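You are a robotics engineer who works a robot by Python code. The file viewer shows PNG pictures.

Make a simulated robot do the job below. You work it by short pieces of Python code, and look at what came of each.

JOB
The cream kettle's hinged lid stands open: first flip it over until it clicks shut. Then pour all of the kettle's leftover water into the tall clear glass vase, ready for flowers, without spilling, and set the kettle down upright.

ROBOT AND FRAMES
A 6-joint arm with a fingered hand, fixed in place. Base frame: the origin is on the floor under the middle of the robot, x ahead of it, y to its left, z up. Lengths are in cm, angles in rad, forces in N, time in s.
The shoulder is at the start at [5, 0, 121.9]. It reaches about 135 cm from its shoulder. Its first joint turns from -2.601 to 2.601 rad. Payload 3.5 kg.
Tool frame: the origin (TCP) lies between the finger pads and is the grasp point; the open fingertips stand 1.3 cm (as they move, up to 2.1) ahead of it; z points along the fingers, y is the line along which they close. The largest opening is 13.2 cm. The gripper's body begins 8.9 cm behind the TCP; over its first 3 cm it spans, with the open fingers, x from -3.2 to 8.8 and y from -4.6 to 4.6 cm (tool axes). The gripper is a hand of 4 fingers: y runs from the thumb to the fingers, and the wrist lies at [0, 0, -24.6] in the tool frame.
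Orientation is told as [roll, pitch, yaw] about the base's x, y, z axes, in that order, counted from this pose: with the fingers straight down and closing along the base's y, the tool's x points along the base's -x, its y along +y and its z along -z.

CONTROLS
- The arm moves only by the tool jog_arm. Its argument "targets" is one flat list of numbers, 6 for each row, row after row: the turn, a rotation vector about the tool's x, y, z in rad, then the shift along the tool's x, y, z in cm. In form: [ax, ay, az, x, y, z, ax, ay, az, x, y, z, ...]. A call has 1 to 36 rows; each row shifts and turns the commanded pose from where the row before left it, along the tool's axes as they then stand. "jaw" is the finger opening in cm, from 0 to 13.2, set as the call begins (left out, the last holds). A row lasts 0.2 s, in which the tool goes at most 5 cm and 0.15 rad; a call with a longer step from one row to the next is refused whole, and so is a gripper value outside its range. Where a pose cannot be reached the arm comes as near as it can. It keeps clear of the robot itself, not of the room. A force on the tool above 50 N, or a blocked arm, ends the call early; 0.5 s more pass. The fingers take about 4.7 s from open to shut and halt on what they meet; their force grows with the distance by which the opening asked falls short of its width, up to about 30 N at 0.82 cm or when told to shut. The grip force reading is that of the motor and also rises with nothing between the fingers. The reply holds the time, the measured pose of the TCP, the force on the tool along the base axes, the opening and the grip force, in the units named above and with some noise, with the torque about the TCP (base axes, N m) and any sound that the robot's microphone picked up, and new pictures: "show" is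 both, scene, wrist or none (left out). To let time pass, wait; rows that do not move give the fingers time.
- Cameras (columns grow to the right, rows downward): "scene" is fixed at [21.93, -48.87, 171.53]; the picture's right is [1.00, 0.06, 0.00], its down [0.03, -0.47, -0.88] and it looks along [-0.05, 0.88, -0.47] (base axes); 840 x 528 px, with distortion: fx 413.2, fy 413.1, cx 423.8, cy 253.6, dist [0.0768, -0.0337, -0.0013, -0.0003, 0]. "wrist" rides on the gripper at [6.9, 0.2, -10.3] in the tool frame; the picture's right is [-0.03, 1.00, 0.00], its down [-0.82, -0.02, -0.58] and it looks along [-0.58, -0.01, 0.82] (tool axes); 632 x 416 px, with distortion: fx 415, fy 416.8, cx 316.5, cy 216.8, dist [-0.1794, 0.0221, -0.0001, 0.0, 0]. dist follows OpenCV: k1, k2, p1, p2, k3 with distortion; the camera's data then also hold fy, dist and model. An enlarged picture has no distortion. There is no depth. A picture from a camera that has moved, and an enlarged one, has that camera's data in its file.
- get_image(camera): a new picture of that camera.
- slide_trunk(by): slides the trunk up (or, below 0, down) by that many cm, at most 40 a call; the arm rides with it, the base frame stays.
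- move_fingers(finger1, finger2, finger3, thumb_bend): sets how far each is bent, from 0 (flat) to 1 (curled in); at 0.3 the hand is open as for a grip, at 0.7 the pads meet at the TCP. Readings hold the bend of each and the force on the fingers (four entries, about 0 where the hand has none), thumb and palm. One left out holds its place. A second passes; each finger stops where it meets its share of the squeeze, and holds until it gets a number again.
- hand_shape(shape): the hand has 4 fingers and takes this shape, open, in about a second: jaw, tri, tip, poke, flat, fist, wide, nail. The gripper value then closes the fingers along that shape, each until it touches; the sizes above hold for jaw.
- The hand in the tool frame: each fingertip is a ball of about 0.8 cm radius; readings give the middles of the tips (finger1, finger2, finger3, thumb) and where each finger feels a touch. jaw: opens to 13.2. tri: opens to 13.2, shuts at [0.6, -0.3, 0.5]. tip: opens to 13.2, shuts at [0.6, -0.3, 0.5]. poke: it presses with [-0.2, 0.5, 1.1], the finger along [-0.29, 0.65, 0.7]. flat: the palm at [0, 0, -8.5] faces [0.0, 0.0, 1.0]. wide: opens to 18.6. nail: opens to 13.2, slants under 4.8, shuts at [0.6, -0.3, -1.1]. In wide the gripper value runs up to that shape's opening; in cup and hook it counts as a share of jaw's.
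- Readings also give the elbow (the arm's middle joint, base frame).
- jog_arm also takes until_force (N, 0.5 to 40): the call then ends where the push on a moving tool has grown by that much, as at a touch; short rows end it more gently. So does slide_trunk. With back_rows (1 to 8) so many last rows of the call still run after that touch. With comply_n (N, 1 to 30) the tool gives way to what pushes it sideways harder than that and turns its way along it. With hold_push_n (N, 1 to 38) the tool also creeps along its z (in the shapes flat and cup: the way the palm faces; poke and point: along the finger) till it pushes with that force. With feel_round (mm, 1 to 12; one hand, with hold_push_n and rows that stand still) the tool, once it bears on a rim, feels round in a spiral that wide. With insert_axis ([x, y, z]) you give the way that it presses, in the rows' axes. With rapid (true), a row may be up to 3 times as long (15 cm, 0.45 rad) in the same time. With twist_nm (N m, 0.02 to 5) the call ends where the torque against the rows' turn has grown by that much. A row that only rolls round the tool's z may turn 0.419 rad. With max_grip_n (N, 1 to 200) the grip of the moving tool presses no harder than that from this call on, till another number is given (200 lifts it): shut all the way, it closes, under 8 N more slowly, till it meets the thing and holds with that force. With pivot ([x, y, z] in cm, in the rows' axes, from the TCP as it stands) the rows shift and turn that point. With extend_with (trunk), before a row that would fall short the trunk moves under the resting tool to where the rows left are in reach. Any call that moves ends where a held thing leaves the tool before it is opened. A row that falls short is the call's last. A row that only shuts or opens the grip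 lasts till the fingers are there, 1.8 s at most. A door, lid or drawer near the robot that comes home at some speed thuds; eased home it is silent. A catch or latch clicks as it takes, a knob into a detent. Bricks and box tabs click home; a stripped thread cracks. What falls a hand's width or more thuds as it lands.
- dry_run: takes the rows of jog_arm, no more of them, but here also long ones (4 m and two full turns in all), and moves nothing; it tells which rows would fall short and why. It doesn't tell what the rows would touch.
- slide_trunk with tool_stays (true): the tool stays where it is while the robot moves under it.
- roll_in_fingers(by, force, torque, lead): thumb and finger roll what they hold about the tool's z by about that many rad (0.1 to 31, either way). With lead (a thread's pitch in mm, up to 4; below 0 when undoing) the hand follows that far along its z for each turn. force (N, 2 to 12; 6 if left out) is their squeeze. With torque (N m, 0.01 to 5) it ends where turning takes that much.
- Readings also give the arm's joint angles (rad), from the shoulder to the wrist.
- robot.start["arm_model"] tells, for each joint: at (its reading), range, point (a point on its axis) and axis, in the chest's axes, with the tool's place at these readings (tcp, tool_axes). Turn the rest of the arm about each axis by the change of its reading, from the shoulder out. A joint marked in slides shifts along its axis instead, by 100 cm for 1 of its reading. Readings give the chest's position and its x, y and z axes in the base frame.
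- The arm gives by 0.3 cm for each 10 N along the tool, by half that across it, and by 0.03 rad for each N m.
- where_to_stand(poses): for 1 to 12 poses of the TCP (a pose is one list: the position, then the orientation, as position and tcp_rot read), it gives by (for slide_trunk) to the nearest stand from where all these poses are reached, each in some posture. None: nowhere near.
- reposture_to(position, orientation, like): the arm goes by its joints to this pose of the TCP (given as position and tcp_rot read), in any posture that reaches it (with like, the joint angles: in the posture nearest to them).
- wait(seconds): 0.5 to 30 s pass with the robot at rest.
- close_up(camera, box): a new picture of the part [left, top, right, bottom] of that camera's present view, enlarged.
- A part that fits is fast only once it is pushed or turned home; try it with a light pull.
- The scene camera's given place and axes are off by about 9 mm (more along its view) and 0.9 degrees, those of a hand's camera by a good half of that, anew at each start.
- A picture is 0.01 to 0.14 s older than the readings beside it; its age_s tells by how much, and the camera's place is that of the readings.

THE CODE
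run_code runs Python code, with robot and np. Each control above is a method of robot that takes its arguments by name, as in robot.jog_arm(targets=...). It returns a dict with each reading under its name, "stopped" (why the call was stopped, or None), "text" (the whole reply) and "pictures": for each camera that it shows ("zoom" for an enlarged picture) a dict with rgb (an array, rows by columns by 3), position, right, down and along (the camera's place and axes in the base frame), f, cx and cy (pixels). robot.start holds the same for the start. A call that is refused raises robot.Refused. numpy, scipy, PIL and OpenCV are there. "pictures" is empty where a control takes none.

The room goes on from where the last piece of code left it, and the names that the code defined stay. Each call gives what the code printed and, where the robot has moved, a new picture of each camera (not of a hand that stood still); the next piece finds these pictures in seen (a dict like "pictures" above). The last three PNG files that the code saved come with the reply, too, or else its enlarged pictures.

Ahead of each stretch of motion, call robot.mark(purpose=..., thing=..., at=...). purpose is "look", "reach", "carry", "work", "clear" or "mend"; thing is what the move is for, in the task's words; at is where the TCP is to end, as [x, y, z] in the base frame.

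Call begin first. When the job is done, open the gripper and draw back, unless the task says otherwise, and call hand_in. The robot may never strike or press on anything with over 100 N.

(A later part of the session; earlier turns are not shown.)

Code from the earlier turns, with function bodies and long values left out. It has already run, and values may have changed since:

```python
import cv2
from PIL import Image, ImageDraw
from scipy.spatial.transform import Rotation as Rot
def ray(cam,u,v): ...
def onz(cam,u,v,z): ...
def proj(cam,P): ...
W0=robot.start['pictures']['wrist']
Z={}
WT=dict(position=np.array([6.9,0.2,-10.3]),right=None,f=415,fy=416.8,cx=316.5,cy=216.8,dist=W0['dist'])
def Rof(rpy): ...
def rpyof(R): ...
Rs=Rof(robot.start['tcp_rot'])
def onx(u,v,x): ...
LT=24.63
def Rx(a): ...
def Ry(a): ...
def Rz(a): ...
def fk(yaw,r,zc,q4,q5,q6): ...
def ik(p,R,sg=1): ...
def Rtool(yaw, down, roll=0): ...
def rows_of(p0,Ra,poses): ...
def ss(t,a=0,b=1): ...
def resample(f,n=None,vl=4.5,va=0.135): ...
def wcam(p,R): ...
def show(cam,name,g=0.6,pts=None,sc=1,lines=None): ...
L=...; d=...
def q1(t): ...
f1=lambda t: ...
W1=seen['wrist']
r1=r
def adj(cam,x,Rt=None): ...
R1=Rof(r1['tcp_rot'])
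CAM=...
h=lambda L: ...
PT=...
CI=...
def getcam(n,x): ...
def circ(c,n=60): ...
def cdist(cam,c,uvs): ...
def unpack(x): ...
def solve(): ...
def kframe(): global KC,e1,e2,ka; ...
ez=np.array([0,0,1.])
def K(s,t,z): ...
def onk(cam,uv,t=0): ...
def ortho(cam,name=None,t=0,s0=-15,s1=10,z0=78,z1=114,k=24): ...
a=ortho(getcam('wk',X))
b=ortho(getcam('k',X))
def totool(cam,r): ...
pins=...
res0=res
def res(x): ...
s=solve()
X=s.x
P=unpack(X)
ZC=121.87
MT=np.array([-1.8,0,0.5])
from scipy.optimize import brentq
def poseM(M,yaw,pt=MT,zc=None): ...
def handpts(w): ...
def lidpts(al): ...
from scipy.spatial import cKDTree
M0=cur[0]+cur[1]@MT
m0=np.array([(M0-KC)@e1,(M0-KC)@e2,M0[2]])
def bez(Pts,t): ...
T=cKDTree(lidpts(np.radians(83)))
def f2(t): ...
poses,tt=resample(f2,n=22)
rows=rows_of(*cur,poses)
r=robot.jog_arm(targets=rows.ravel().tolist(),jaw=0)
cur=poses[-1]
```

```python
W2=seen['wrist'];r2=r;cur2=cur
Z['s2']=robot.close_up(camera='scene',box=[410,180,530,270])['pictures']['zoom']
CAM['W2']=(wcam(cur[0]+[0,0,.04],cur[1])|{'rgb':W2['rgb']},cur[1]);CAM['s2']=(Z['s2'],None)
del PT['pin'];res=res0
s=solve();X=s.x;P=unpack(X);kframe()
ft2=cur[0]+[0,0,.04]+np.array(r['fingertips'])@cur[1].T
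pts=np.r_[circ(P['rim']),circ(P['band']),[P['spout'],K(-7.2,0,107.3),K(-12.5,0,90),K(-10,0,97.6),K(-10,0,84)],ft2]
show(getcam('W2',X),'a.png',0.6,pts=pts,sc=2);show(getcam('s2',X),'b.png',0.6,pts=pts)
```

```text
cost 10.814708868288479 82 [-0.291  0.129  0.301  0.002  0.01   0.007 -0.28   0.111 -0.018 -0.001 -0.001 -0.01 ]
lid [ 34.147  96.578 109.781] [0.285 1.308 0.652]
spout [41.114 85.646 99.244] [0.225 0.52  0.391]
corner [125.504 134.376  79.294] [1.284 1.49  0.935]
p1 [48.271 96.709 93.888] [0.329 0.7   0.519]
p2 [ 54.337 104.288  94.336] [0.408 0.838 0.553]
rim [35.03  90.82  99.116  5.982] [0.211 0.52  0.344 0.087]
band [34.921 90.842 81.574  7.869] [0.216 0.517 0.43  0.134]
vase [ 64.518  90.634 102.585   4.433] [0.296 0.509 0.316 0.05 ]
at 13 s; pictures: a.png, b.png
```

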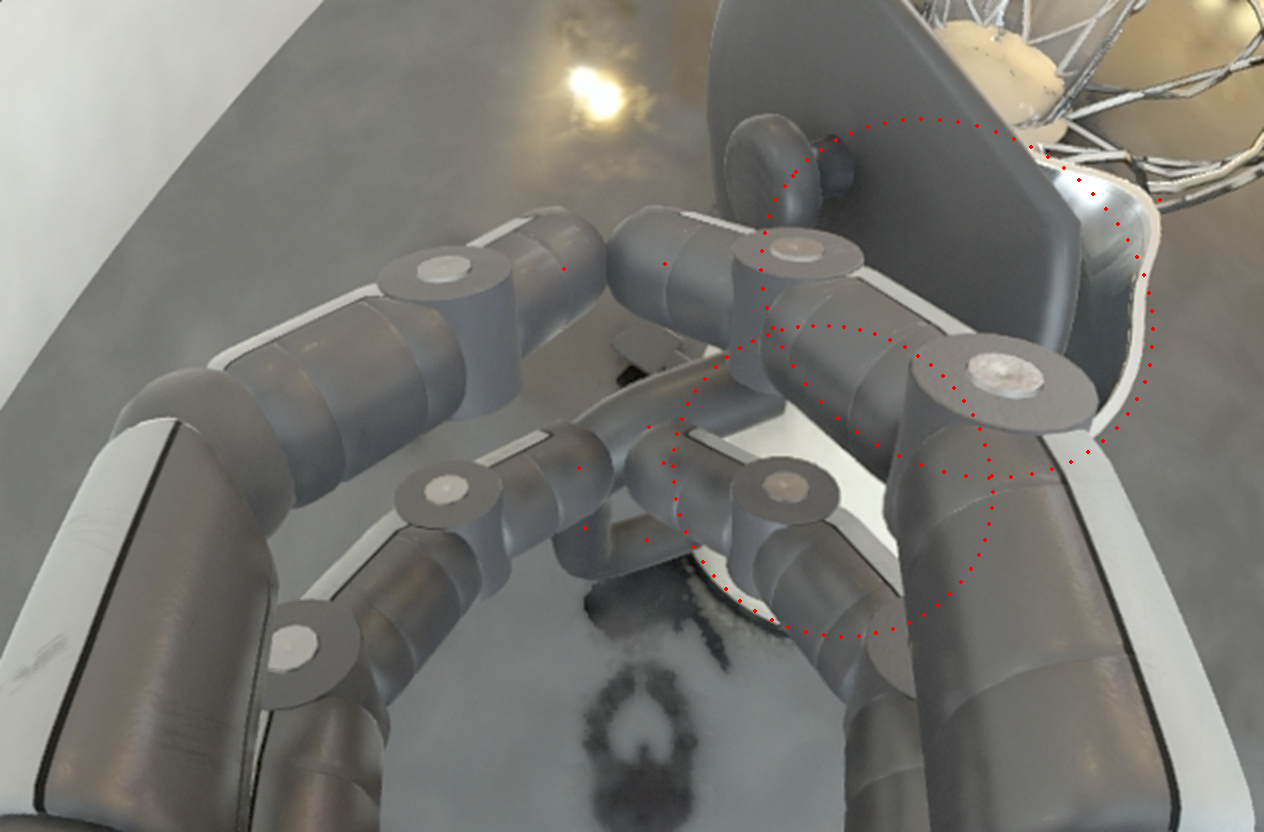

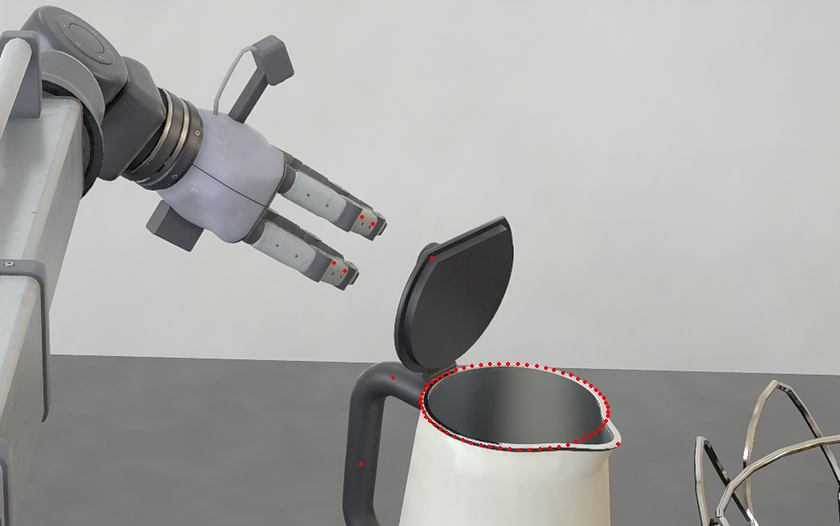

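```python
PT['spout'][1].append(('W2',h([(1152,203)])[0],2))
CI['rim'][1].append(('W2',h([(1143,345),(1135,385),(1105,430)]),1.5))
CI['band'][1].append(('W2',h([(697,562),(730,598),(770,622)]),1.5))
PT['knob']=([29.5,95.5,107.3],[('W2',h([(772,172)])[0],3),('wk',h([(420,168)])[0],2)])
s=solve();X=s.x;P=unpack(X);kframe();print(np.degrees(ka))
tok=lambda p:np.array([(p-KC)@e1,(p-KC)@e2,p[2]])
print(tok(P['knob']),tok(P['lid']))
m0=tok(cur[0]+cur[1]@MT);print(m0)
def arc(al,rho=7.0,n=1.6):
    al=np.radians(al);return np.array([-6.2+rho*np.cos(al)-n*np.sin(al),-3.1,99.5+rho*np.sin(al)+n*np.cos(al)])
ms=[m0+(arc(83,6.7)-m0)*t for t in np.linspace(0,1,7)[1:]]+[arc(a,6.7+0.5*(83-a)/73) for a in np.linspace(83,10,16)[1:]]
last=ms[-1];ms+=[last+np.array([0.25*(1-(1-i/15)**3),0,-0.15*i]) for i in range(1,16)]
poses=[poseM(K(*m),27) for m in ms]
rows=rows_of(*cur,poses);H=handpts(0)
al=83
for m,(p,R) in zip(ms,poses):
    Hp=p+H[:,:3]@R.T
    while al>-10:
        L=lidpts(np.radians(al));d,j=cKDTree(L).query(Hp);d=d-H[:,3]
        if d.min()>0:break
        al-=1
    print(m.round(1),al,H[d.argmin()].round(1),tok(L[j[d.argmin()]]).round(1),ik(p,R)[3:])
print(robot.dry_run(targets=rows.ravel().tolist())['text'])
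```

```text
cost 11.678210080301954 94 [-0.334 -0.13   0.407  0.001  0.009  0.007 -0.278  0.039  0.065 -0.001 -0.    -0.009]
lid [ 34.189  96.961 109.658] [0.269 1.22  0.634]
spout [41.17  85.935 99.024] [0.163 0.267 0.219]
corner [125.827 134.762  79.194] [1.19  1.322 0.894]
p1 [48.364 97.012 93.731] [0.293 0.566 0.473]
p2 [ 54.444 104.603  94.206] [0.37  0.707 0.518]
knob [ 29.549  95.974 107.116] [0.167 0.241 0.236]
rim [35.08  91.177 98.896  6.029] [0.166 0.25  0.191 0.066]
band [34.968 91.189 81.332  7.949] [0.176 0.247 0.295 0.094]
vase [ 64.635  90.85  102.511   4.449] [0.248 0.376 0.286 0.046]
-40.721192482665
[ -7.321   0.027 107.116] [ -4.449   3.803 109.658]
[-11.878  -3.955 106.3  ]
[-11.1  -3.8 106.3] 83 [1.8 0.8 0.5 0.8] [ -7.4  -1.  108.2] [ 2.224  1.171 -0.29 ]
[-10.2  -3.7 106.3] 83 [1.8 0.8 0.5 0.8] [ -7.4  -1.  108.2] [ 2.226  1.164 -0.295]
[ -9.4  -3.5 106.3] 83 [1.8 0.8 0.5 0.8] [ -7.4  -1.  108.2] [ 2.228  1.157 -0.3  ]
[ -8.6  -3.4 106.3] 83 [ 1.8  1.8 -1.3  1. ] [ -5.7  -3.5 109.5] [ 2.23   1.151 -0.306]
[ -7.8  -3.2 106.3] 80 [ 1.8  1.6 -0.8  1. ] [ -5.2  -3.  109.5] [ 2.232  1.144 -0.312]
[ -7.   -3.1 106.3] 75 [-1.8  1.8 -1.3  1. ] [ -4.9  -5.  106.9] [ 2.234  1.137 -0.317]
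[ -6.4  -3.1 106.4] 71 [-1.8  1.8 -1.3  1. ] [ -4.3  -5.  107.3] [ 2.231  1.132 -0.319]
[ -5.8  -3.1 106.4] 67 [-1.8  1.8 -1.3  1. ] [ -3.7  -5.  107.1] [ 2.232  1.127 -0.322]
[ -5.2  -3.1 106.4] 63 [-1.8  1.8 -1.3  1. ] [ -3.2  -5.  106.9] [ 2.235  1.123 -0.327]
[ -4.6  -3.1 106.3] 59 [-1.8  0.8  0.5  0.8] [ -3.2  -3.5 105.9] [ 2.241  1.119 -0.333]
[ -4.   -3.1 106.2] 54 [-1.8  0.8  0.5  0.8] [ -2.7  -3.5 105.6] [ 2.25   1.116 -0.341]
[ -3.4  -3.1 106. ] 50 [-1.8  0.8  0.5  0.8] [ -1.9  -3.5 105.7] [ 2.262  1.113 -0.351]
[ -2.9  -3.1 105.8] 45 [-1.8  0.8  0.5  0.8] [ -1.4  -3.5 105.3] [ 2.277  1.112 -0.362]
[ -2.3  -3.1 105.5] 40 [-1.8  0.8  0.5  0.8] [ -0.9  -3.5 104.9] [ 2.295  1.111 -0.374]
[ -1.8  -3.1 105.2] 36 [-1.8  0.8  0.5  0.8] [ -0.5  -3.5 104.5] [ 2.316  1.112 -0.388]
[ -1.3  -3.1 104.8] 32 [-1.8  0.8  0.5  0.8] [ -0.2  -3.5 104.1] [ 2.34   1.113 -0.404]
[ -0.8  -3.1 104.4] 27 [-1.8  0.8  0.5  0.8] [  0.2  -3.5 103.5] [ 2.366  1.116 -0.421]
[ -0.4  -3.1 103.9] 23 [-1.8  0.8  0.5  0.8] [  0.4  -3.5 103.1] [ 2.395  1.121 -0.439]
[ -0.   -3.1 103.4] 18 [-1.8  0.8  0.5  0.8] [  1.2  -3.5 102.6] [ 2.427  1.127 -0.459]
[  0.3  -3.1 102.9] 14 [-1.8  0.8  0.5  0.8] [  1.4  -3.5 102.1] [ 2.461  1.135 -0.48 ]
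[  0.6  -3.1 102.3] 9 [-1.8  0.8  0.5  0.8] [  1.6  -3.5 101.4] [ 2.498  1.146 -0.503]
[  0.7  -3.1 102.2] 8 [-1.8  0.8  0.5  0.8] [  1.6  -3.5 101.3] [ 2.508  1.149 -0.508]
[  0.7  -3.1 102. ] 7 [-1.8  0.8  0.5  0.8] [  1.7  -3.5 101.2] [ 2.518  1.152 -0.514]
[  0.7  -3.1 101.9] 6 [-1.8  0.8  0.5  0.8] [  1.7  -3.5 101. ] [ 2.528  1.156 -0.52 ]
[  0.8  -3.1 101.7] 5 [-1.8  0.8  0.5  0.8] [  1.7  -3.5 100.9] [ 2.538  1.159 -0.525]
[  0.8  -3.1 101.6] 4 [-1.8  0.8  0.5  0.8] [  1.7  -3.5 100.8] [ 2.548  1.163 -0.531]
[  0.8  -3.1 101.4] 3 [-1.8  0.8  0.5  0.8] [  1.8  -3.5 100.6] [ 2.558  1.167 -0.537]
[  0.8  -3.1 101.3] 2 [-1.8  0.8  0.5  0.8] [  1.8  -3.5 100.5] [ 2.569  1.171 -0.543]
[  0.8  -3.1 101.1] 1 [-1.8  0.8  0.5  0.8] [  1.8  -3.5 100.3] [ 2.579  1.176 -0.548]
[  0.8  -3.1 101. ] 0 [-1.8  0.8  0.5  0.8] [  1.8  -3.5 100.2] [ 2.59   1.18  -0.554]
[  0.9  -3.1 100.8] -2 [-1.8 -0.8  0.5  0.8] [  0.3  -3.  100. ] [ 2.6    1.184 -0.56 ]
[  0.9  -3.1 100.7] -3 [-1.8 -0.8  0.5  0.8] [-0.2 -3.  99.9] [ 2.611  1.189 -0.566]
[  0.9  -3.1 100.5] -4 [-1.8 -0.8  0.5  0.8] [-0.2 -3.  99.8] [ 2.622  1.194 -0.571]
[  0.9  -3.1 100.4] -6 [-1.8 -0.8  0.5  0.8] [-0.2 -3.  99.6] [ 2.633  1.199 -0.577]
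[  0.9  -3.1 100.2] -7 [-1.8 -0.8  0.5  0.8] [-0.2 -3.  99.5] [ 2.644  1.204 -0.583]
[  0.9  -3.1 100.1] -9 [-1.8 -0.8  0.5  0.8] [-0.2 -3.  99.3] [ 2.655  1.21  -0.589]
every row is in reach
fingertips at the last pose, as now bent (base frame): [[36.8, 89.0, 102.0], [34.1, 87.7, 100.0], [33.5, 88.9, 100.0], [36.1, 90.3, 102.0]]
at 13 s; pictures: scene, wrist
```

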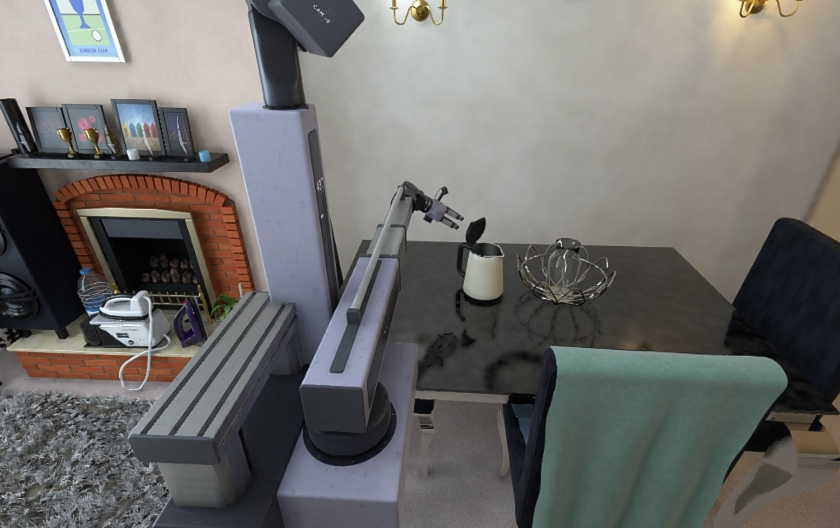

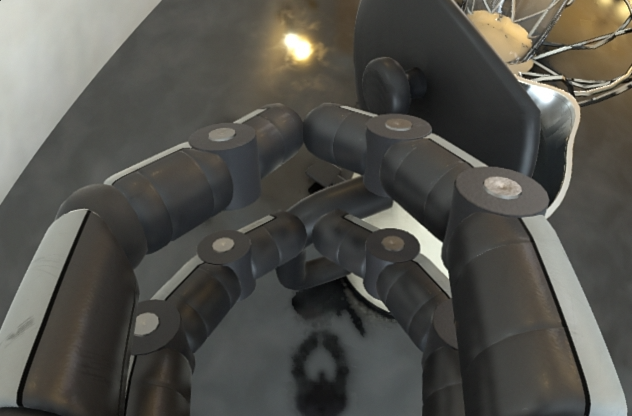

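```python
robot.mark(purpose='work',thing="kettle's lid",at=poses[-4][0].tolist())
r=robot.jog_arm(targets=rows[:19].ravel().tolist(),until_force=5)
print(r['text']);cur=poses[18]
if r['stopped'] is None and np.linalg.norm(np.array(r['position'])-cur[0])<0.5:
    r=robot.jog_arm(targets=rows[19:].ravel().tolist(),until_force=13)
    print(r['text']);cur=poses[-1]
print(cur[0],rpyof(cur[1]))
Z['s3']=robot.close_up(camera='scene',box=[430,200,530,310])['pictures']['zoom']
show(adj(Z['s3'],X[:6]),'b.png',0.6,pts=np.r_[circ(P['rim'],24),circ(P['band'],24)])
```

```text
time: 18.3
position: [33.92, 89.13, 105.05]
tcp_rot: [0.003, 0.822, -2.67]
force: [-0.6, 0.4, -0.7]
torque: [0.0, -0.01, 0.0]
grip_width: 0.02
gripper_force: 3.0
shape: jaw
bend: [0.71, 0.71, 0.71, 0.7]
finger forces: [0.0, 0.0, 0.1, 0.0, 0.0, 0.0]
fingertips: [[1.77, 0.51, 0.52], [-1.79, 0.65, 0.44], [-1.76, -0.76, 0.4], [1.79, -0.83, 0.48]]
joint angles: [-1.415, 0.0, 0.143, 0.197, 2.424, 1.127, -0.459]
elbow: [16.02, 70.88, 121.71]
joints allow a turn about the tool's z of: [3.316, -2.443]
trunk travel left (down, up): [-88.4, 8.6]
chest position: [-0.05, 0.02, 121.85]
chest axes: [[1.0, 0.0, 0.0], [0.0, 1.0, 0.0001], [0.0, -0.0001, 1.0]]
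heard: click
time: 21.9
position: [34.69, 88.78, 102.28]
tcp_rot: [-0.002, 0.649, -2.669]
force: [1.0, -2.2, 6.3]
torque: [-0.05, 0.04, 0.05]
grip_width: 0.14
gripper_force: 30.3
shape: jaw
bend: [0.72, 0.72, 0.72, 0.71]
finger forces: [0.0, 0.0, 0.0, 0.0, 0.0, 0.0]
fingertips: [[1.85, 0.35, 0.28], [-1.86, 0.44, 0.3], [-1.76, -0.42, 0.23], [1.98, -0.48, 0.31]]
joint angles: [-1.372, 0.0, 0.152, 0.204, 2.606, 1.183, -0.562]
elbow: [19.32, 72.12, 122.16]
joints allow a turn about the tool's z of: [3.491, -2.443]
trunk travel left (down, up): [-88.4, 8.6]
chest position: [-0.08, -0.03, 121.98]
chest axes: [[1.0, 0.0, 0.0001], [0.0, 1.0, 0.0006], [-0.0001, -0.0006, 1.0]]
stopped in row 15: the force on the tool changed by as much as was asked; the commanded pose now lies on the row's line, as far along as the tool got
[ 34.787  88.813 101.501] [ 0.     0.597 -2.67 ]
at 22 s; pictures: scene, wrist, b.png
```

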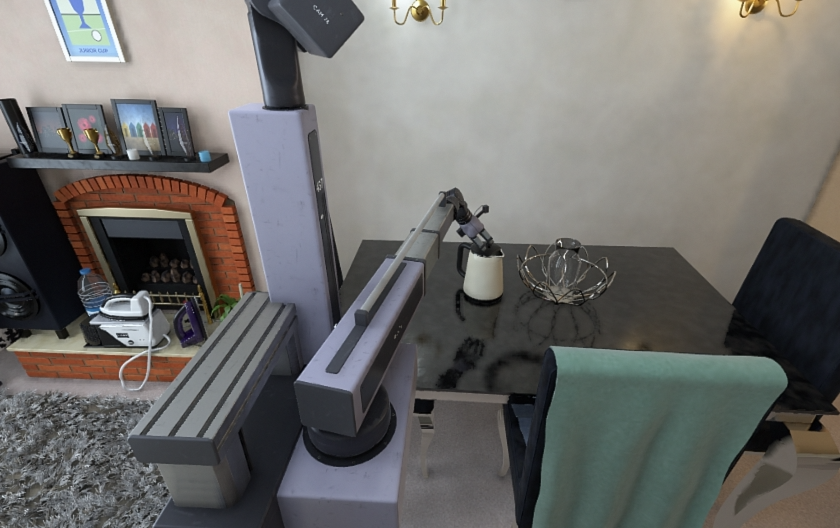

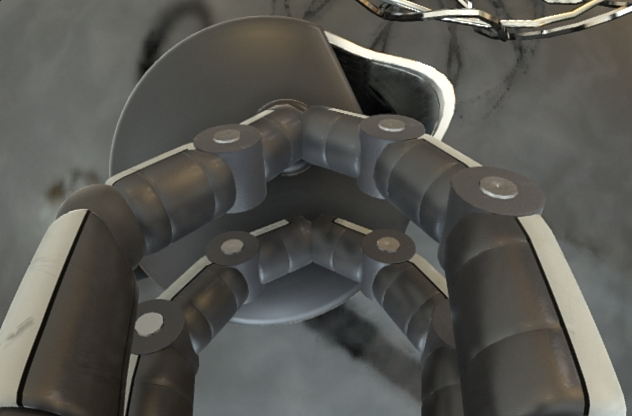

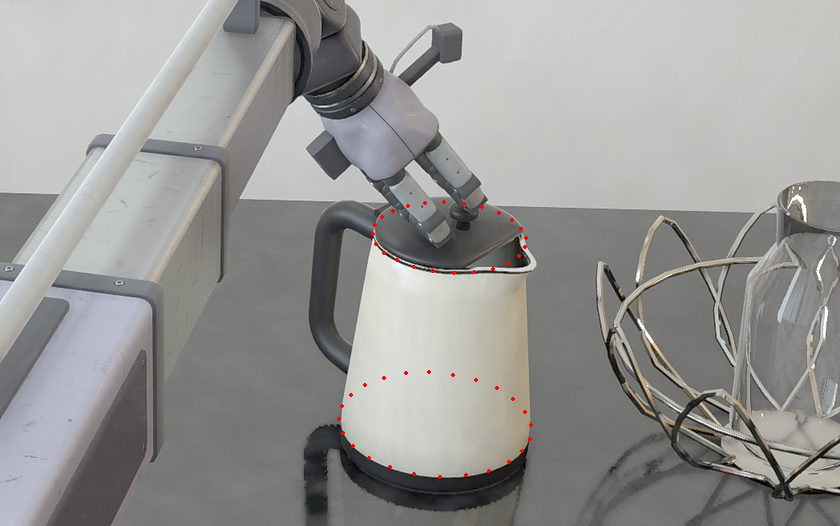

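```python
import re,ast
W3=seen['wrist'];r3=r
def dtips(t):
    tx=robot.dry_run(targets=t)['text'];return np.array(ast.literal_eval(tx.split('(base frame): ')[1].splitlines()[0]))
def cmdpose(r):
    a=dtips([0]*6).mean(0);cols=[]
    for i in range(3):
        t=[0]*6;t[3+i]=150;cols.append((dtips(t).mean(0)-a)/150)
    U,_,V=np.linalg.svd(np.array(cols).T);R=U@V
    return a-R@np.array(r['fingertips']).mean(0),R
cp=cmdpose(r);print(cp[0],rpyof(cp[1]),ik(*cp))
for p,R in poses[-7:]:print(p,rpyof(R))
```

```text
[ 34.774  88.804 102.316] [-0.002  0.653 -2.672] [  1.373  83.615 121.886   2.603   1.183  -0.561]
[ 34.687  88.779 102.479] [ 0.     0.664 -2.67 ]
[ 34.707  88.781 102.317] [ 0.     0.654 -2.67 ]
[ 34.725  88.786 102.155] [ 0.     0.643 -2.67 ]
[ 34.741  88.791 101.992] [ 0.     0.632 -2.67 ]
[ 34.757  88.798 101.829] [ 0.    0.62 -2.67]
[ 34.772  88.805 101.666] [ 0.     0.609 -2.67 ]
[ 34.787  88.813 101.501] [ 0.     0.597 -2.67 ]
at 22 s; pictures: scene, wrist
```

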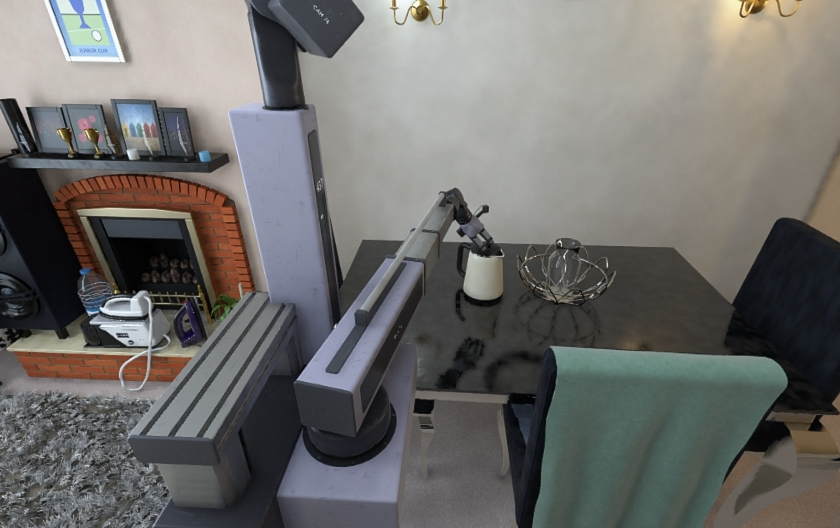

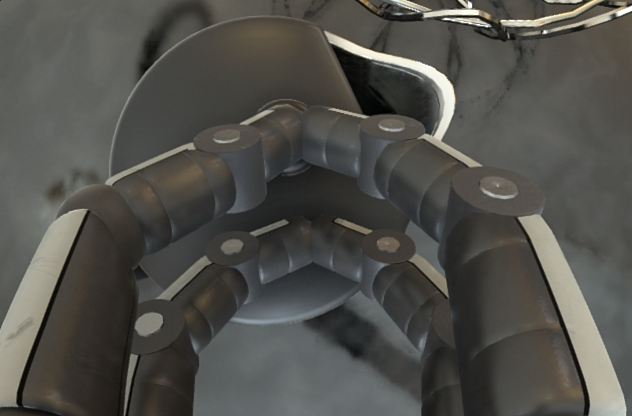

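```python
cur=poses[-6]
YG=np.degrees(ka)+90
d0=np.degrees(np.arcsin(-cur[1][2,2]));k0=tok(cur[0])
def f3(t):
    R=Rtool(27+(YG-27)*ss(t,0.05,1),d0*(1-t))
    u=ss(t,0.05,1)
    return K(k0[0]*(1-u),k0[1]+(-8.5-k0[1])*u,ZC+LT*R[2,2]),R
poses,tt=resample(f3,n=18)
rows=rows_of(*cur,poses);print(rows[:3])
robot.mark(purpose='reach',thing='cream kettle',at=K(0,-1.2,93).tolist())
r=robot.jog_arm(targets=rows.ravel().tolist(),jaw=13.2)
print(r['text']);cur=poses[-1];print(cur[0],ik(*cur))
print(Rot.from_matrix(cur[1].T@Rof(r['tcp_rot'])).as_rotvec())
```

```text
[[-0.     0.022  0.     0.204  0.    -0.266]
 [ 0.     0.044 -0.     0.428  0.002 -0.55 ]
 [ 0.006  0.062 -0.007  0.575  0.03  -0.886]]
time: 25.9
position: [29.64, 84.79, 121.84]
tcp_rot: [-0.533, 1.567, -2.816]
force: [-0.3, -1.0, 0.1]
torque: [-0.01, 0.0, -0.01]
grip_width: 13.18
gripper_force: 0.1
shape: jaw
bend: [0.3, 0.3, 0.3, 0.3]
finger forces: [0.0, 0.1, 0.0, 0.0, 0.2, 0.1]
fingertips: [[1.82, 7.47, 0.48], [-1.79, 7.41, 0.51], [-1.92, -7.44, 0.59], [1.87, -7.36, 0.6]]
joint angles: [-1.443, 0.0, 0.068, 0.119, 1.578, 0.585, -0.003]
elbow: [12.27, 56.25, 121.97]
joints allow a turn about the tool's z of: [2.967, -2.967]
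trunk travel left (down, up): [-88.4, 8.6]
chest position: [-0.12, 0.02, 121.93]
chest axes: [[1.0, 0.0, 0.0001], [0.0, 1.0, 0.0], [-0.0001, 0.0, 1.0]]
[ 29.535  84.735 121.87 ] [  1.443  66.608 121.87    1.571   0.583   0.   ]
[-0.001 -0.003  0.002]
at 26 s; pictures: scene, wrist
```

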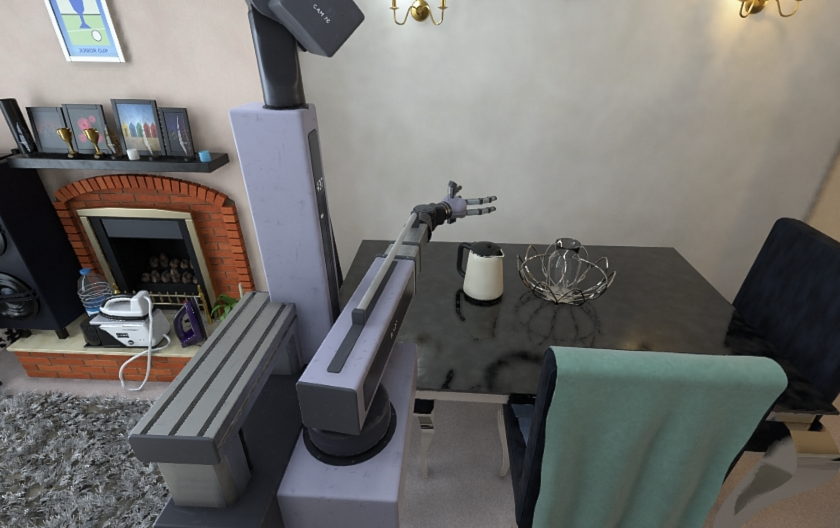

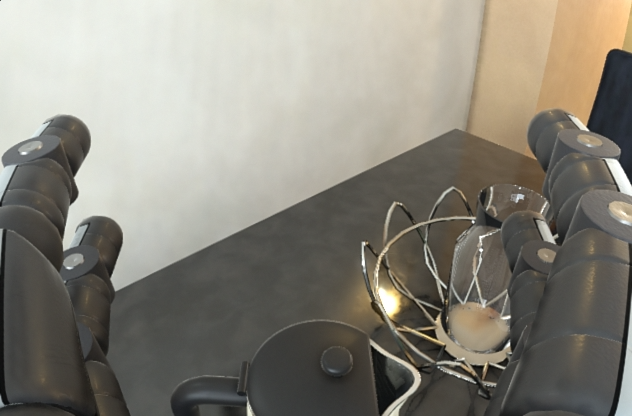

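```python
W4=seen['wrist'];cur4=cur
r=robot.hand_shape(shape='wide');print(r['fingertips'],r['bend'],r['grip_width'])
r=robot.slide_trunk(by=-29.0);print(r['text'])
ZC-=29.0;cur=(cur[0]+[0,0,-29.0],cur[1])
```

```text
[[1.8, 10.21, -1.31], [-1.82, 9.95, -1.2], [-1.9, -10.11, -1.2], [1.96, -9.98, -1.39]] [0.02, 0.04, 0.03, 0.0] 18.41
time: 30.4
position: [29.75, 84.86, 92.84]
tcp_rot: [-1.365, 1.568, 2.637]
force: [-0.1, -0.2, -0.7]
torque: [-0.02, -0.01, -0.01]
grip_width: 18.47
gripper_force: 0.1
shape: wide
bend: [0.02, 0.04, 0.02, 0.0]
finger forces: [0.0, 0.1, 0.0, 0.0, 0.0, 0.0]
fingertips: [[1.8, 10.21, -1.31], [-1.82, 9.95, -1.2], [-1.75, -10.11, -1.3], [1.96, -9.98, -1.39]]
joint angles: [-1.442, 0.0, 0.068, 0.119, 1.573, 0.585, 0.002]
elbow: [12.29, 56.39, 92.77]
trunk travel left (down, up): [-59.4, 37.6]
chest position: [0.07, -0.03, 92.93]
chest axes: [[1.0, 0.0, 0.0], [0.0, 1.0, -0.0001], [0.0, 0.0001, 1.0]]
at 30 s; pictures: scene, wrist
```

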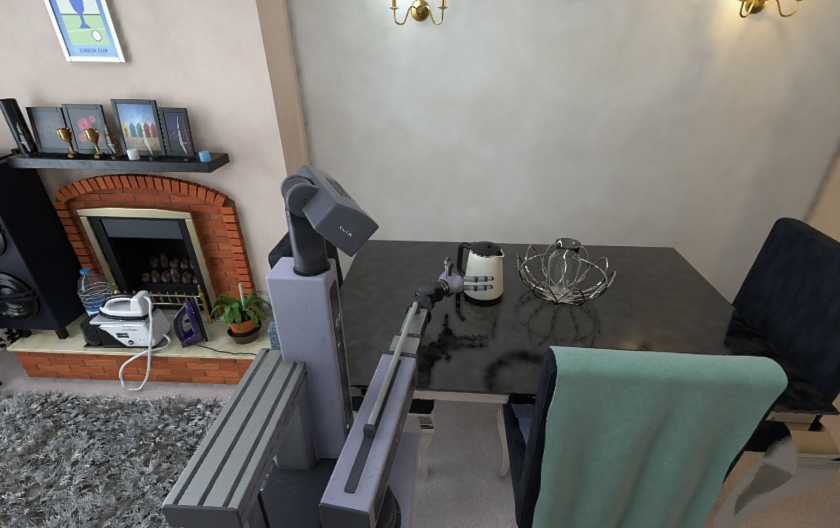

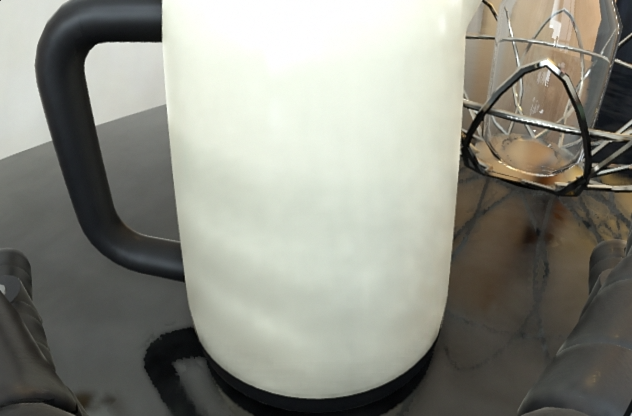

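```python
W5=seen['wrist'];cur5=cur
off=np.array([.1,.05,.02])
CAM['W4']=(wcam(cur4[0]+off,cur4[1])|{'rgb':W4['rgb']},cur4[1]);CAM['W5']=(wcam(cur[0]+off,cur[1])|{'rgb':W5['rgb']},cur[1])
pts=np.r_[circ(P['rim']),circ(P['band']),circ(P['vase'],30),[P['spout'],P['corner'],P['p1'],P['p2']]]
show(getcam('W4',X),'a.png',0.7,pts=pts,sc=2)
mid=[circ(P['rim']+(P['band']-P['rim'])*(P['rim'][2]-z)/(P['rim'][2]-P['band'][2])) for z in(94.7,91.1)]
show(getcam('W5',X),'b.png',0.8,pts=np.r_[circ(P['band']),mid[0],mid[1]],sc=2)
ortho(getcam('W5',X),z1=102).save('c.png')
```

```text
at 30 s; pictures: a.png, b.png, c.png
```

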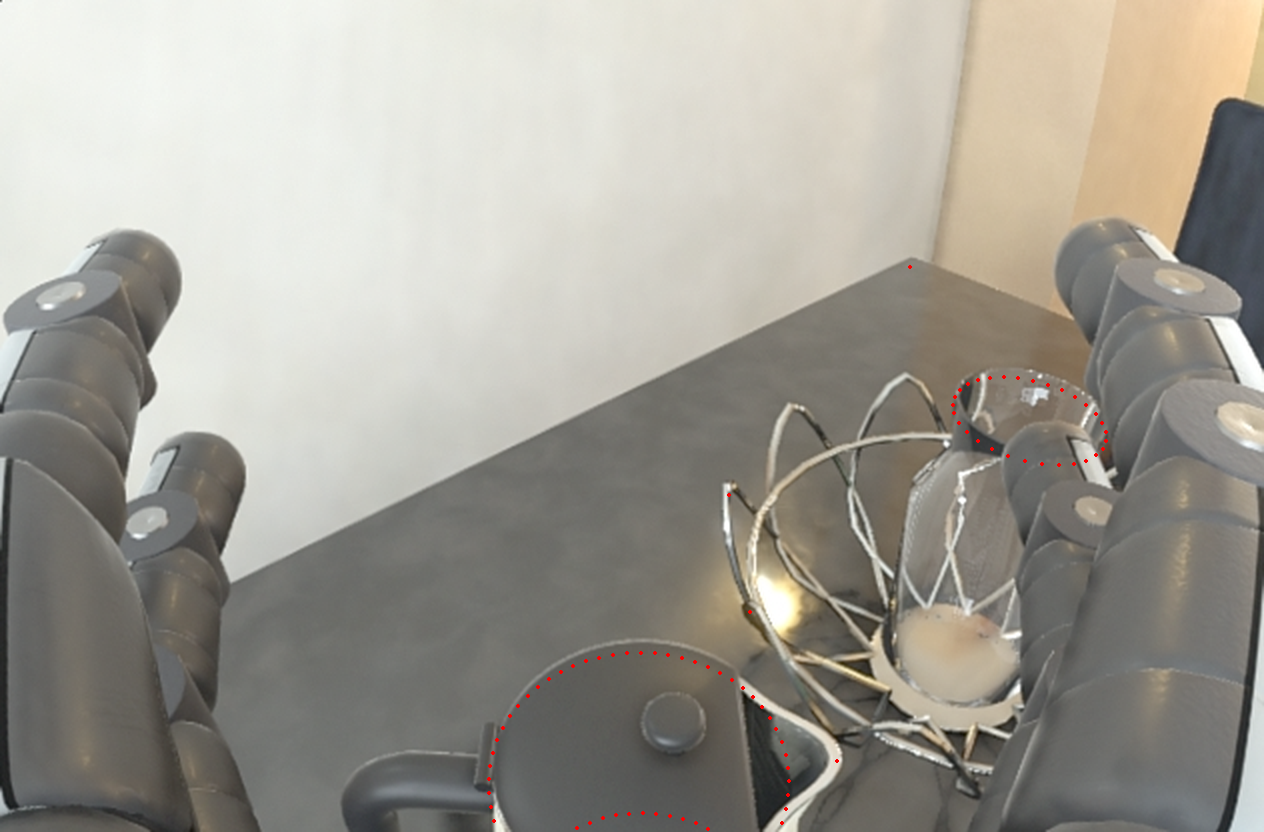

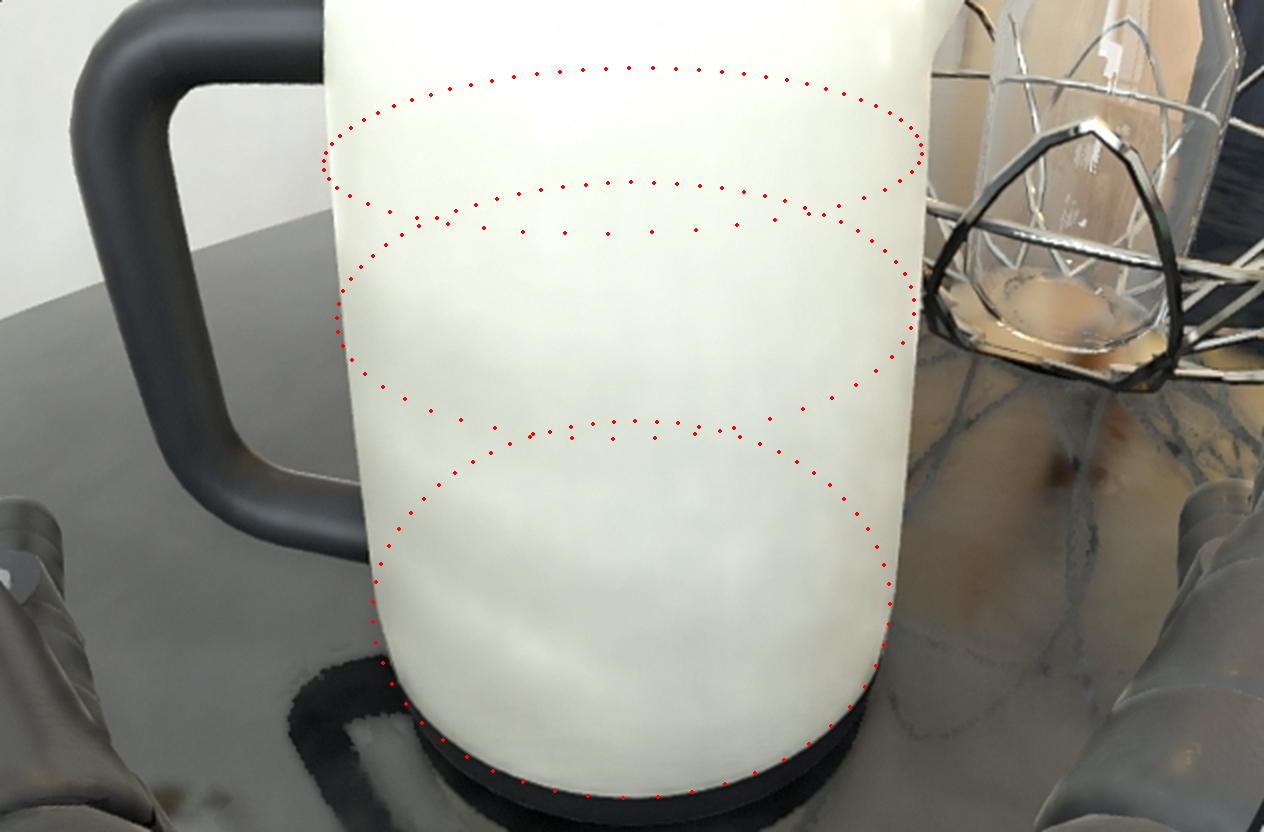

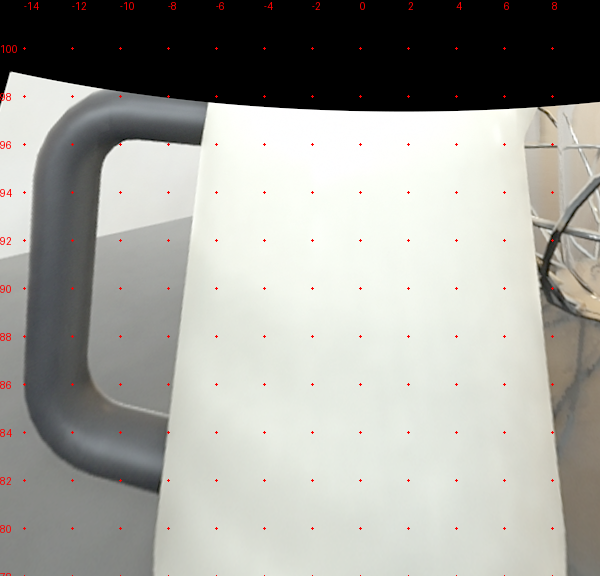

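```python
PT['corner'][1].append(('W4',h([(913,257)])[0],1.5));PT['p1'][1].append(('W4',h([(748,605)])[0],2));PT['p2'][1].append(('W4',h([(730,485)])[0],2));PT['spout'][1].append(('W4',h([(841,755)])[0],2))
CI['vase'][1].append(('W4',h([(954,402),(968,376),(1005,367),(1060,378),(1098,407),(972,432),(998,447)]),2))
CI['band'][1].append(('W5',h([(410,700),(470,755),(550,789),(630,797),(720,786),(800,750),(860,697)]),2))
sil=[('W5',h([(327,100),(341,300),(361,470),(930,100),(920,280),(907,470)]))]
def silres(cam,P,uv):
    o,d=ray(cam,*uv);T=np.linspace(5,60,1101);Q=o+T[:,None]*d
    a=(P['rim'][2]-Q[:,2])/(P['rim'][2]-P['band'][2]);C=P['rim']+a[:,None]*(P['band']-P['rim'])
    return (np.hypot(*(Q[:,:2]-C[:,:2]).T)-C[:,3]).min()
def res(x):
    P=unpack(x);return np.r_[res0(x),[silres(getcam(n,x),P,uv)/0.08 for n,L in sil for uv in L]]
s=solve();X=s.x;P=unpack(X);kframe();print(np.degrees(ka),s.fun[-6:])
print(tok(cur[0]+off), cur[1].T@(np.r_[P['rim'][:3]]-cur[0]-off))
```

```text
cost 26.3588637607216 122 [-0.715 -0.811  0.606  0.003  0.009  0.005 -0.014 -0.078 -0.312 -0.011 -0.002 -0.009]
lid [ 34.239  96.911 109.765] [0.264 1.152 0.596]
spout [41.152 85.592 99.227] [0.149 0.232 0.175]
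corner [125.459 133.087  80.021] [0.955 0.879 0.581]
p1 [48.511 96.871 93.747] [0.244 0.402 0.349]
p2 [ 54.599 104.246  94.424] [0.307 0.49  0.371]
knob [ 29.566  95.901 107.263] [0.161 0.217 0.2  ]
rim [35.061 90.872 99.09   6.049] [0.137 0.221 0.146 0.058]
band [34.929 90.894 81.425  7.983] [0.14  0.223 0.197 0.062]
vase [ 64.669  90.32  102.738   4.477] [0.205 0.274 0.189 0.041]
-40.922132848851284 [ 0.003  0.114 -0.713  0.53  -0.067  0.135]
[-0.113 -8.154 92.89 ] [6.2   0.141 8.154]
at 30 s; pictures: none, as the robot has not moved
```

```python
D=np.array([0,0.1,6.95]);w=np.array([.4,.8,1,1,1,.9,.6,.3]);w/=w.sum()
rows=np.array([np.r_[0,0,0,D*a] for a in w])
cur=(cur[0]+cur[1]@D,cur[1])
robot.mark(purpose='reach',thing='cream kettle',at=cur[0].tolist())
r=robot.jog_arm(targets=rows.ravel().tolist(),jaw=15.6);print(r['text'])
if r['stopped'] is None and max(r['finger forces'])<1.0:
    r=robot.jog_arm(targets=[0]*12,jaw=0);print(r['text'])
Z['s6']=robot.close_up(camera='scene',box=[430,215,530,315])['pictures']['zoom']
show(adj(Z['s6'],X[:6]),'b.png',0.6,pts=np.r_[circ(P['rim'],24),circ(P['band'],24)])
```

```text
time: 32.4
position: [34.24, 89.83, 92.9]
tcp_rot: [-0.952, 1.567, 3.049]
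force: [-0.8, -0.6, -0.1]
torque: [0.0, 0.01, -0.04]
grip_width: 15.57
gripper_force: 0.1
shape: wide
bend: [0.19, 0.19, 0.19, 0.13]
finger forces: [0.0, 0.0, 0.0, 0.0, 0.0, 0.0]
fingertips: [[1.87, 8.56, -0.22], [-1.79, 8.66, -0.27], [-1.78, -8.64, -0.2], [1.76, -8.54, -0.24]]
joint angles: [-1.389, 0.0, 0.098, 0.147, 1.574, 0.531, 0.0]
elbow: [16.04, 61.45, 92.91]
joints allow a turn about the tool's z of: [2.967, -2.967]
trunk travel left (down, up): [-59.4, 37.6]
chest position: [0.07, -0.03, 92.97]
chest axes: [[1.0, 0.0, 0.0], [0.0, 1.0, 0.0], [0.0, 0.0, 1.0]]
time: 34.6
position: [34.2, 89.78, 92.92]
tcp_rot: [-1.171, 1.569, 2.831]
force: [-0.1, -0.4, -0.5]
mean force: [-0.25, -0.35, 0.11]
torque: [0.01, -0.04, 0.04]
grip_width: 12.13
gripper_force: 29.8
shape: wide
bend: [0.35, 0.33, 0.32, 0.34]
finger forces: [25.8, 25.6, 24.8, 0.0, 26.5, 0.1]
fingertips: [[1.81, 6.5, 0.64], [-1.8, 6.93, 0.57], [-1.84, -7.0, 0.56], [1.86, -6.61, 0.65]]
touch: [[1.74, 6.16, 0.73], [-1.87, 6.51, 0.73], [-1.94, -6.52, 0.83], [1.81, -6.12, 0.82]]
joint angles: [-1.389, 0.0, 0.098, 0.147, 1.573, 0.529, 0.0]
elbow: [16.33, 61.47, 92.96]
joints allow a turn about the tool's z of: [2.967, -2.967]
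trunk travel left (down, up): [-59.4, 37.6]
chest position: [0.06, -0.04, 92.97]
chest axes: [[1.0, 0.0, 0.0001], [0.0, 1.0, 0.0001], [-0.0001, -0.0001, 1.0]]
at 35 s; pictures: scene, wrist, b.png
```

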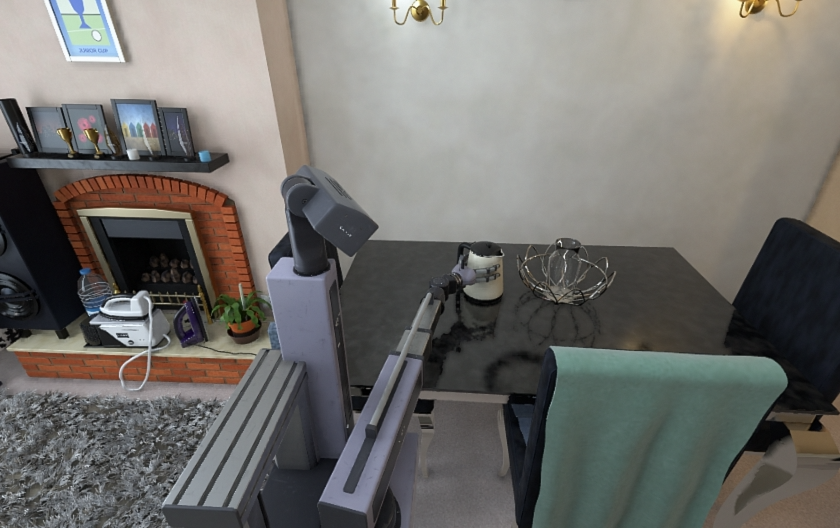

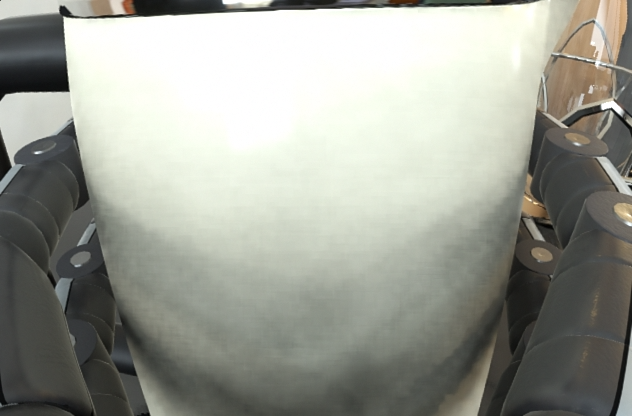

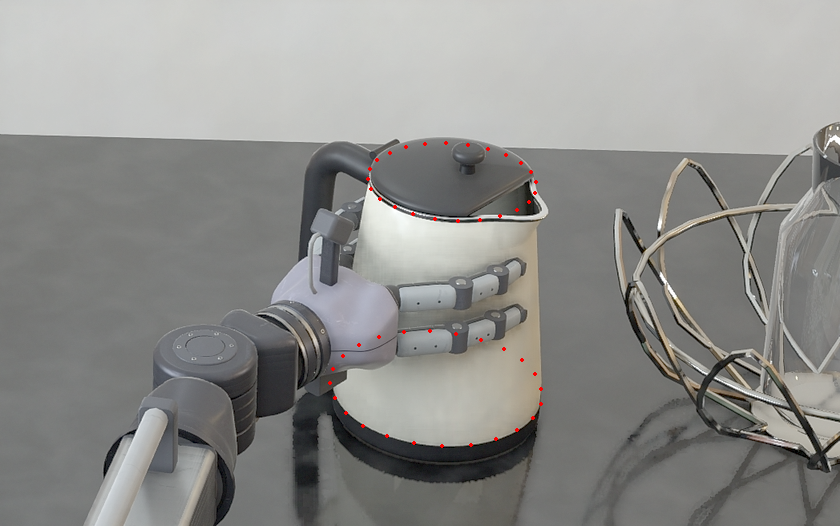

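```python
W6=seen['wrist'];grasp=cur;rg=r
LIP=cur[1].T@(P['spout']-cur[0]-off);print(LIP)
robot.mark(purpose='carry',thing='cream kettle',at=[56,96.2,113.2])
r=robot.slide_trunk(by=2.5);print(r['text'])
ZC+=2.5;cur=(cur[0]+[0,0,2.5],cur[1])
KP=(np.r_[circ(P['rim'],24),circ(P['band'],24),[P['spout']]]-grasp[0])@grasp[1]
Z['s7']=robot.close_up(camera='scene',box=[430,215,530,315])['pictures']['zoom']
show(adj(Z['s7'],X[:6]),'b.png',0.6,pts=cur[0]+KP@cur[1].T)
```

```text
[6.337 8.102 1.175]
time: 35.6
position: [34.33, 89.99, 95.29]
tcp_rot: [0.51, 1.564, -1.772]
force: [0.7, 0.2, -12.1]
torque: [-0.25, -0.03, -0.01]
grip_width: 12.1
gripper_force: 29.9
shape: wide
bend: [0.35, 0.33, 0.32, 0.34]
finger forces: [25.0, 25.8, 24.4, 0.0, 25.9, 0.1]
fingertips: [[1.81, 6.5, 0.64], [-1.8, 6.93, 0.57], [-1.84, -7.0, 0.56], [1.8, -6.68, 0.73]]
touch: [[1.81, 5.93, 0.67], [-1.88, 6.5, 0.66], [-1.88, -6.48, 0.74], [1.76, -6.16, 0.79]]
joint angles: [-1.389, 0.0, 0.098, 0.147, 1.583, 0.531, -0.014]
elbow: [15.98, 61.45, 95.47]
trunk travel left (down, up): [-61.9, 35.1]
chest position: [0.04, 0.11, 95.46]
chest axes: [[1.0, 0.0, -0.0004], [0.0, 1.0, -0.001], [0.0004, 0.001, 1.0]]
at 36 s; pictures: scene, wrist, b.png
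```

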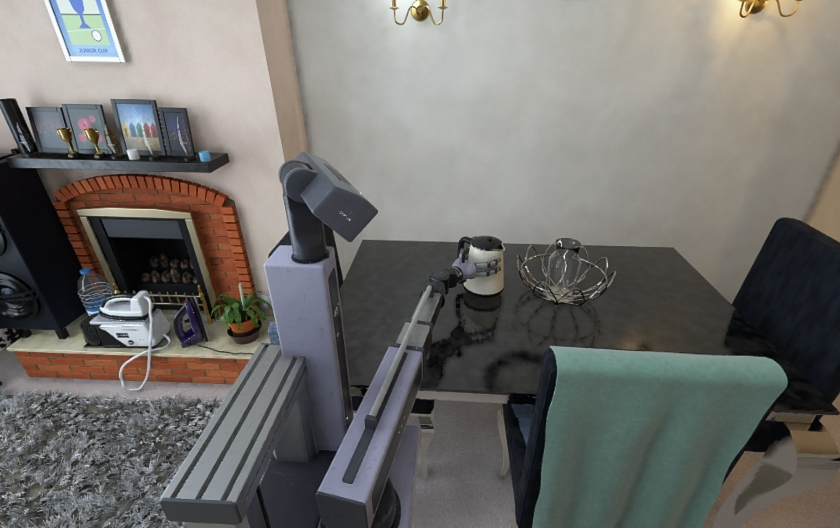

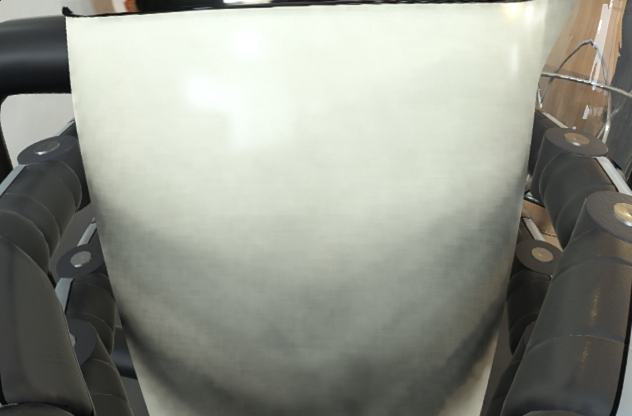

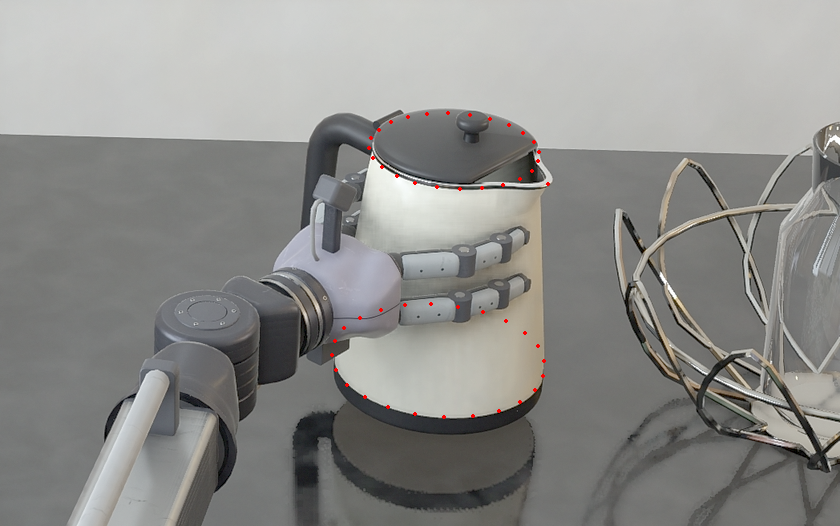

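```python
W7=seen['wrist']
r=robot.slide_trunk(by=17.9);print(r['text'])
ZC+=17.9;cur=(cur[0]+[0,0,17.9],cur[1])
g=np.mgrid[-8:8:.2,-8:8:.2,80.5:99.1:.2].reshape(3,-1).T
Rin=5.7+(99.1-np.maximum(g[:,2],81.4))*0.1095
g=g[np.hypot(g[:,0],g[:,1])<Rin]
for th in range(35,101,5):
    a=np.radians(th);hh=lambda s_,z_:z_*np.cos(a)-s_*np.sin(a)
    lev=max(hh(7.7,99.2),hh(6.0,96.5))
    print(th,round((hh(g[:,0],g[:,2])<lev).sum()*.008),round((hh(g[:,0],g[:,2])<hh(7.7,99.2)).sum()*.008))
```

```text
time: 38.2
position: [34.28, 90.11, 113.1]
tcp_rot: [-1.272, 1.567, 2.726]
force: [0.4, -0.3, -12.0]
torque: [-0.29, -0.07, 0.04]
grip_width: 12.1
gripper_force: 30.0
shape: wide
bend: [0.35, 0.33, 0.32, 0.34]
finger forces: [25.4, 25.8, 25.4, 0.0, 25.3, 0.0]
fingertips: [[1.81, 6.5, 0.64], [-1.8, 6.93, 0.57], [-1.74, -6.98, 0.67], [1.8, -6.68, 0.73]]
touch: [[1.78, 6.04, 0.73], [-1.83, 6.52, 0.73], [-1.85, -6.53, 0.85], [1.84, -6.08, 0.82]]
joint angles: [-1.389, 0.0, 0.098, 0.147, 1.569, 0.531, 0.003]
elbow: [16.4, 61.51, 113.29]
trunk travel left (down, up): [-79.8, 17.2]
chest position: [-0.0, 0.1, 113.32]
chest axes: [[1.0, 0.0, -0.0004], [0.0, 1.0, -0.0011], [0.0004, 0.0011, 1.0]]
35 2056 2056
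40 1910 1910
45 1730 1730
50 1502 1502
55 1221 1221
60 974 947
65 778 697
70 601 476
75 439 290
80 296 140
85 172 38
90 82 0
95 6 0
100 0 0
at 38 s; pictures: scene, wrist
```

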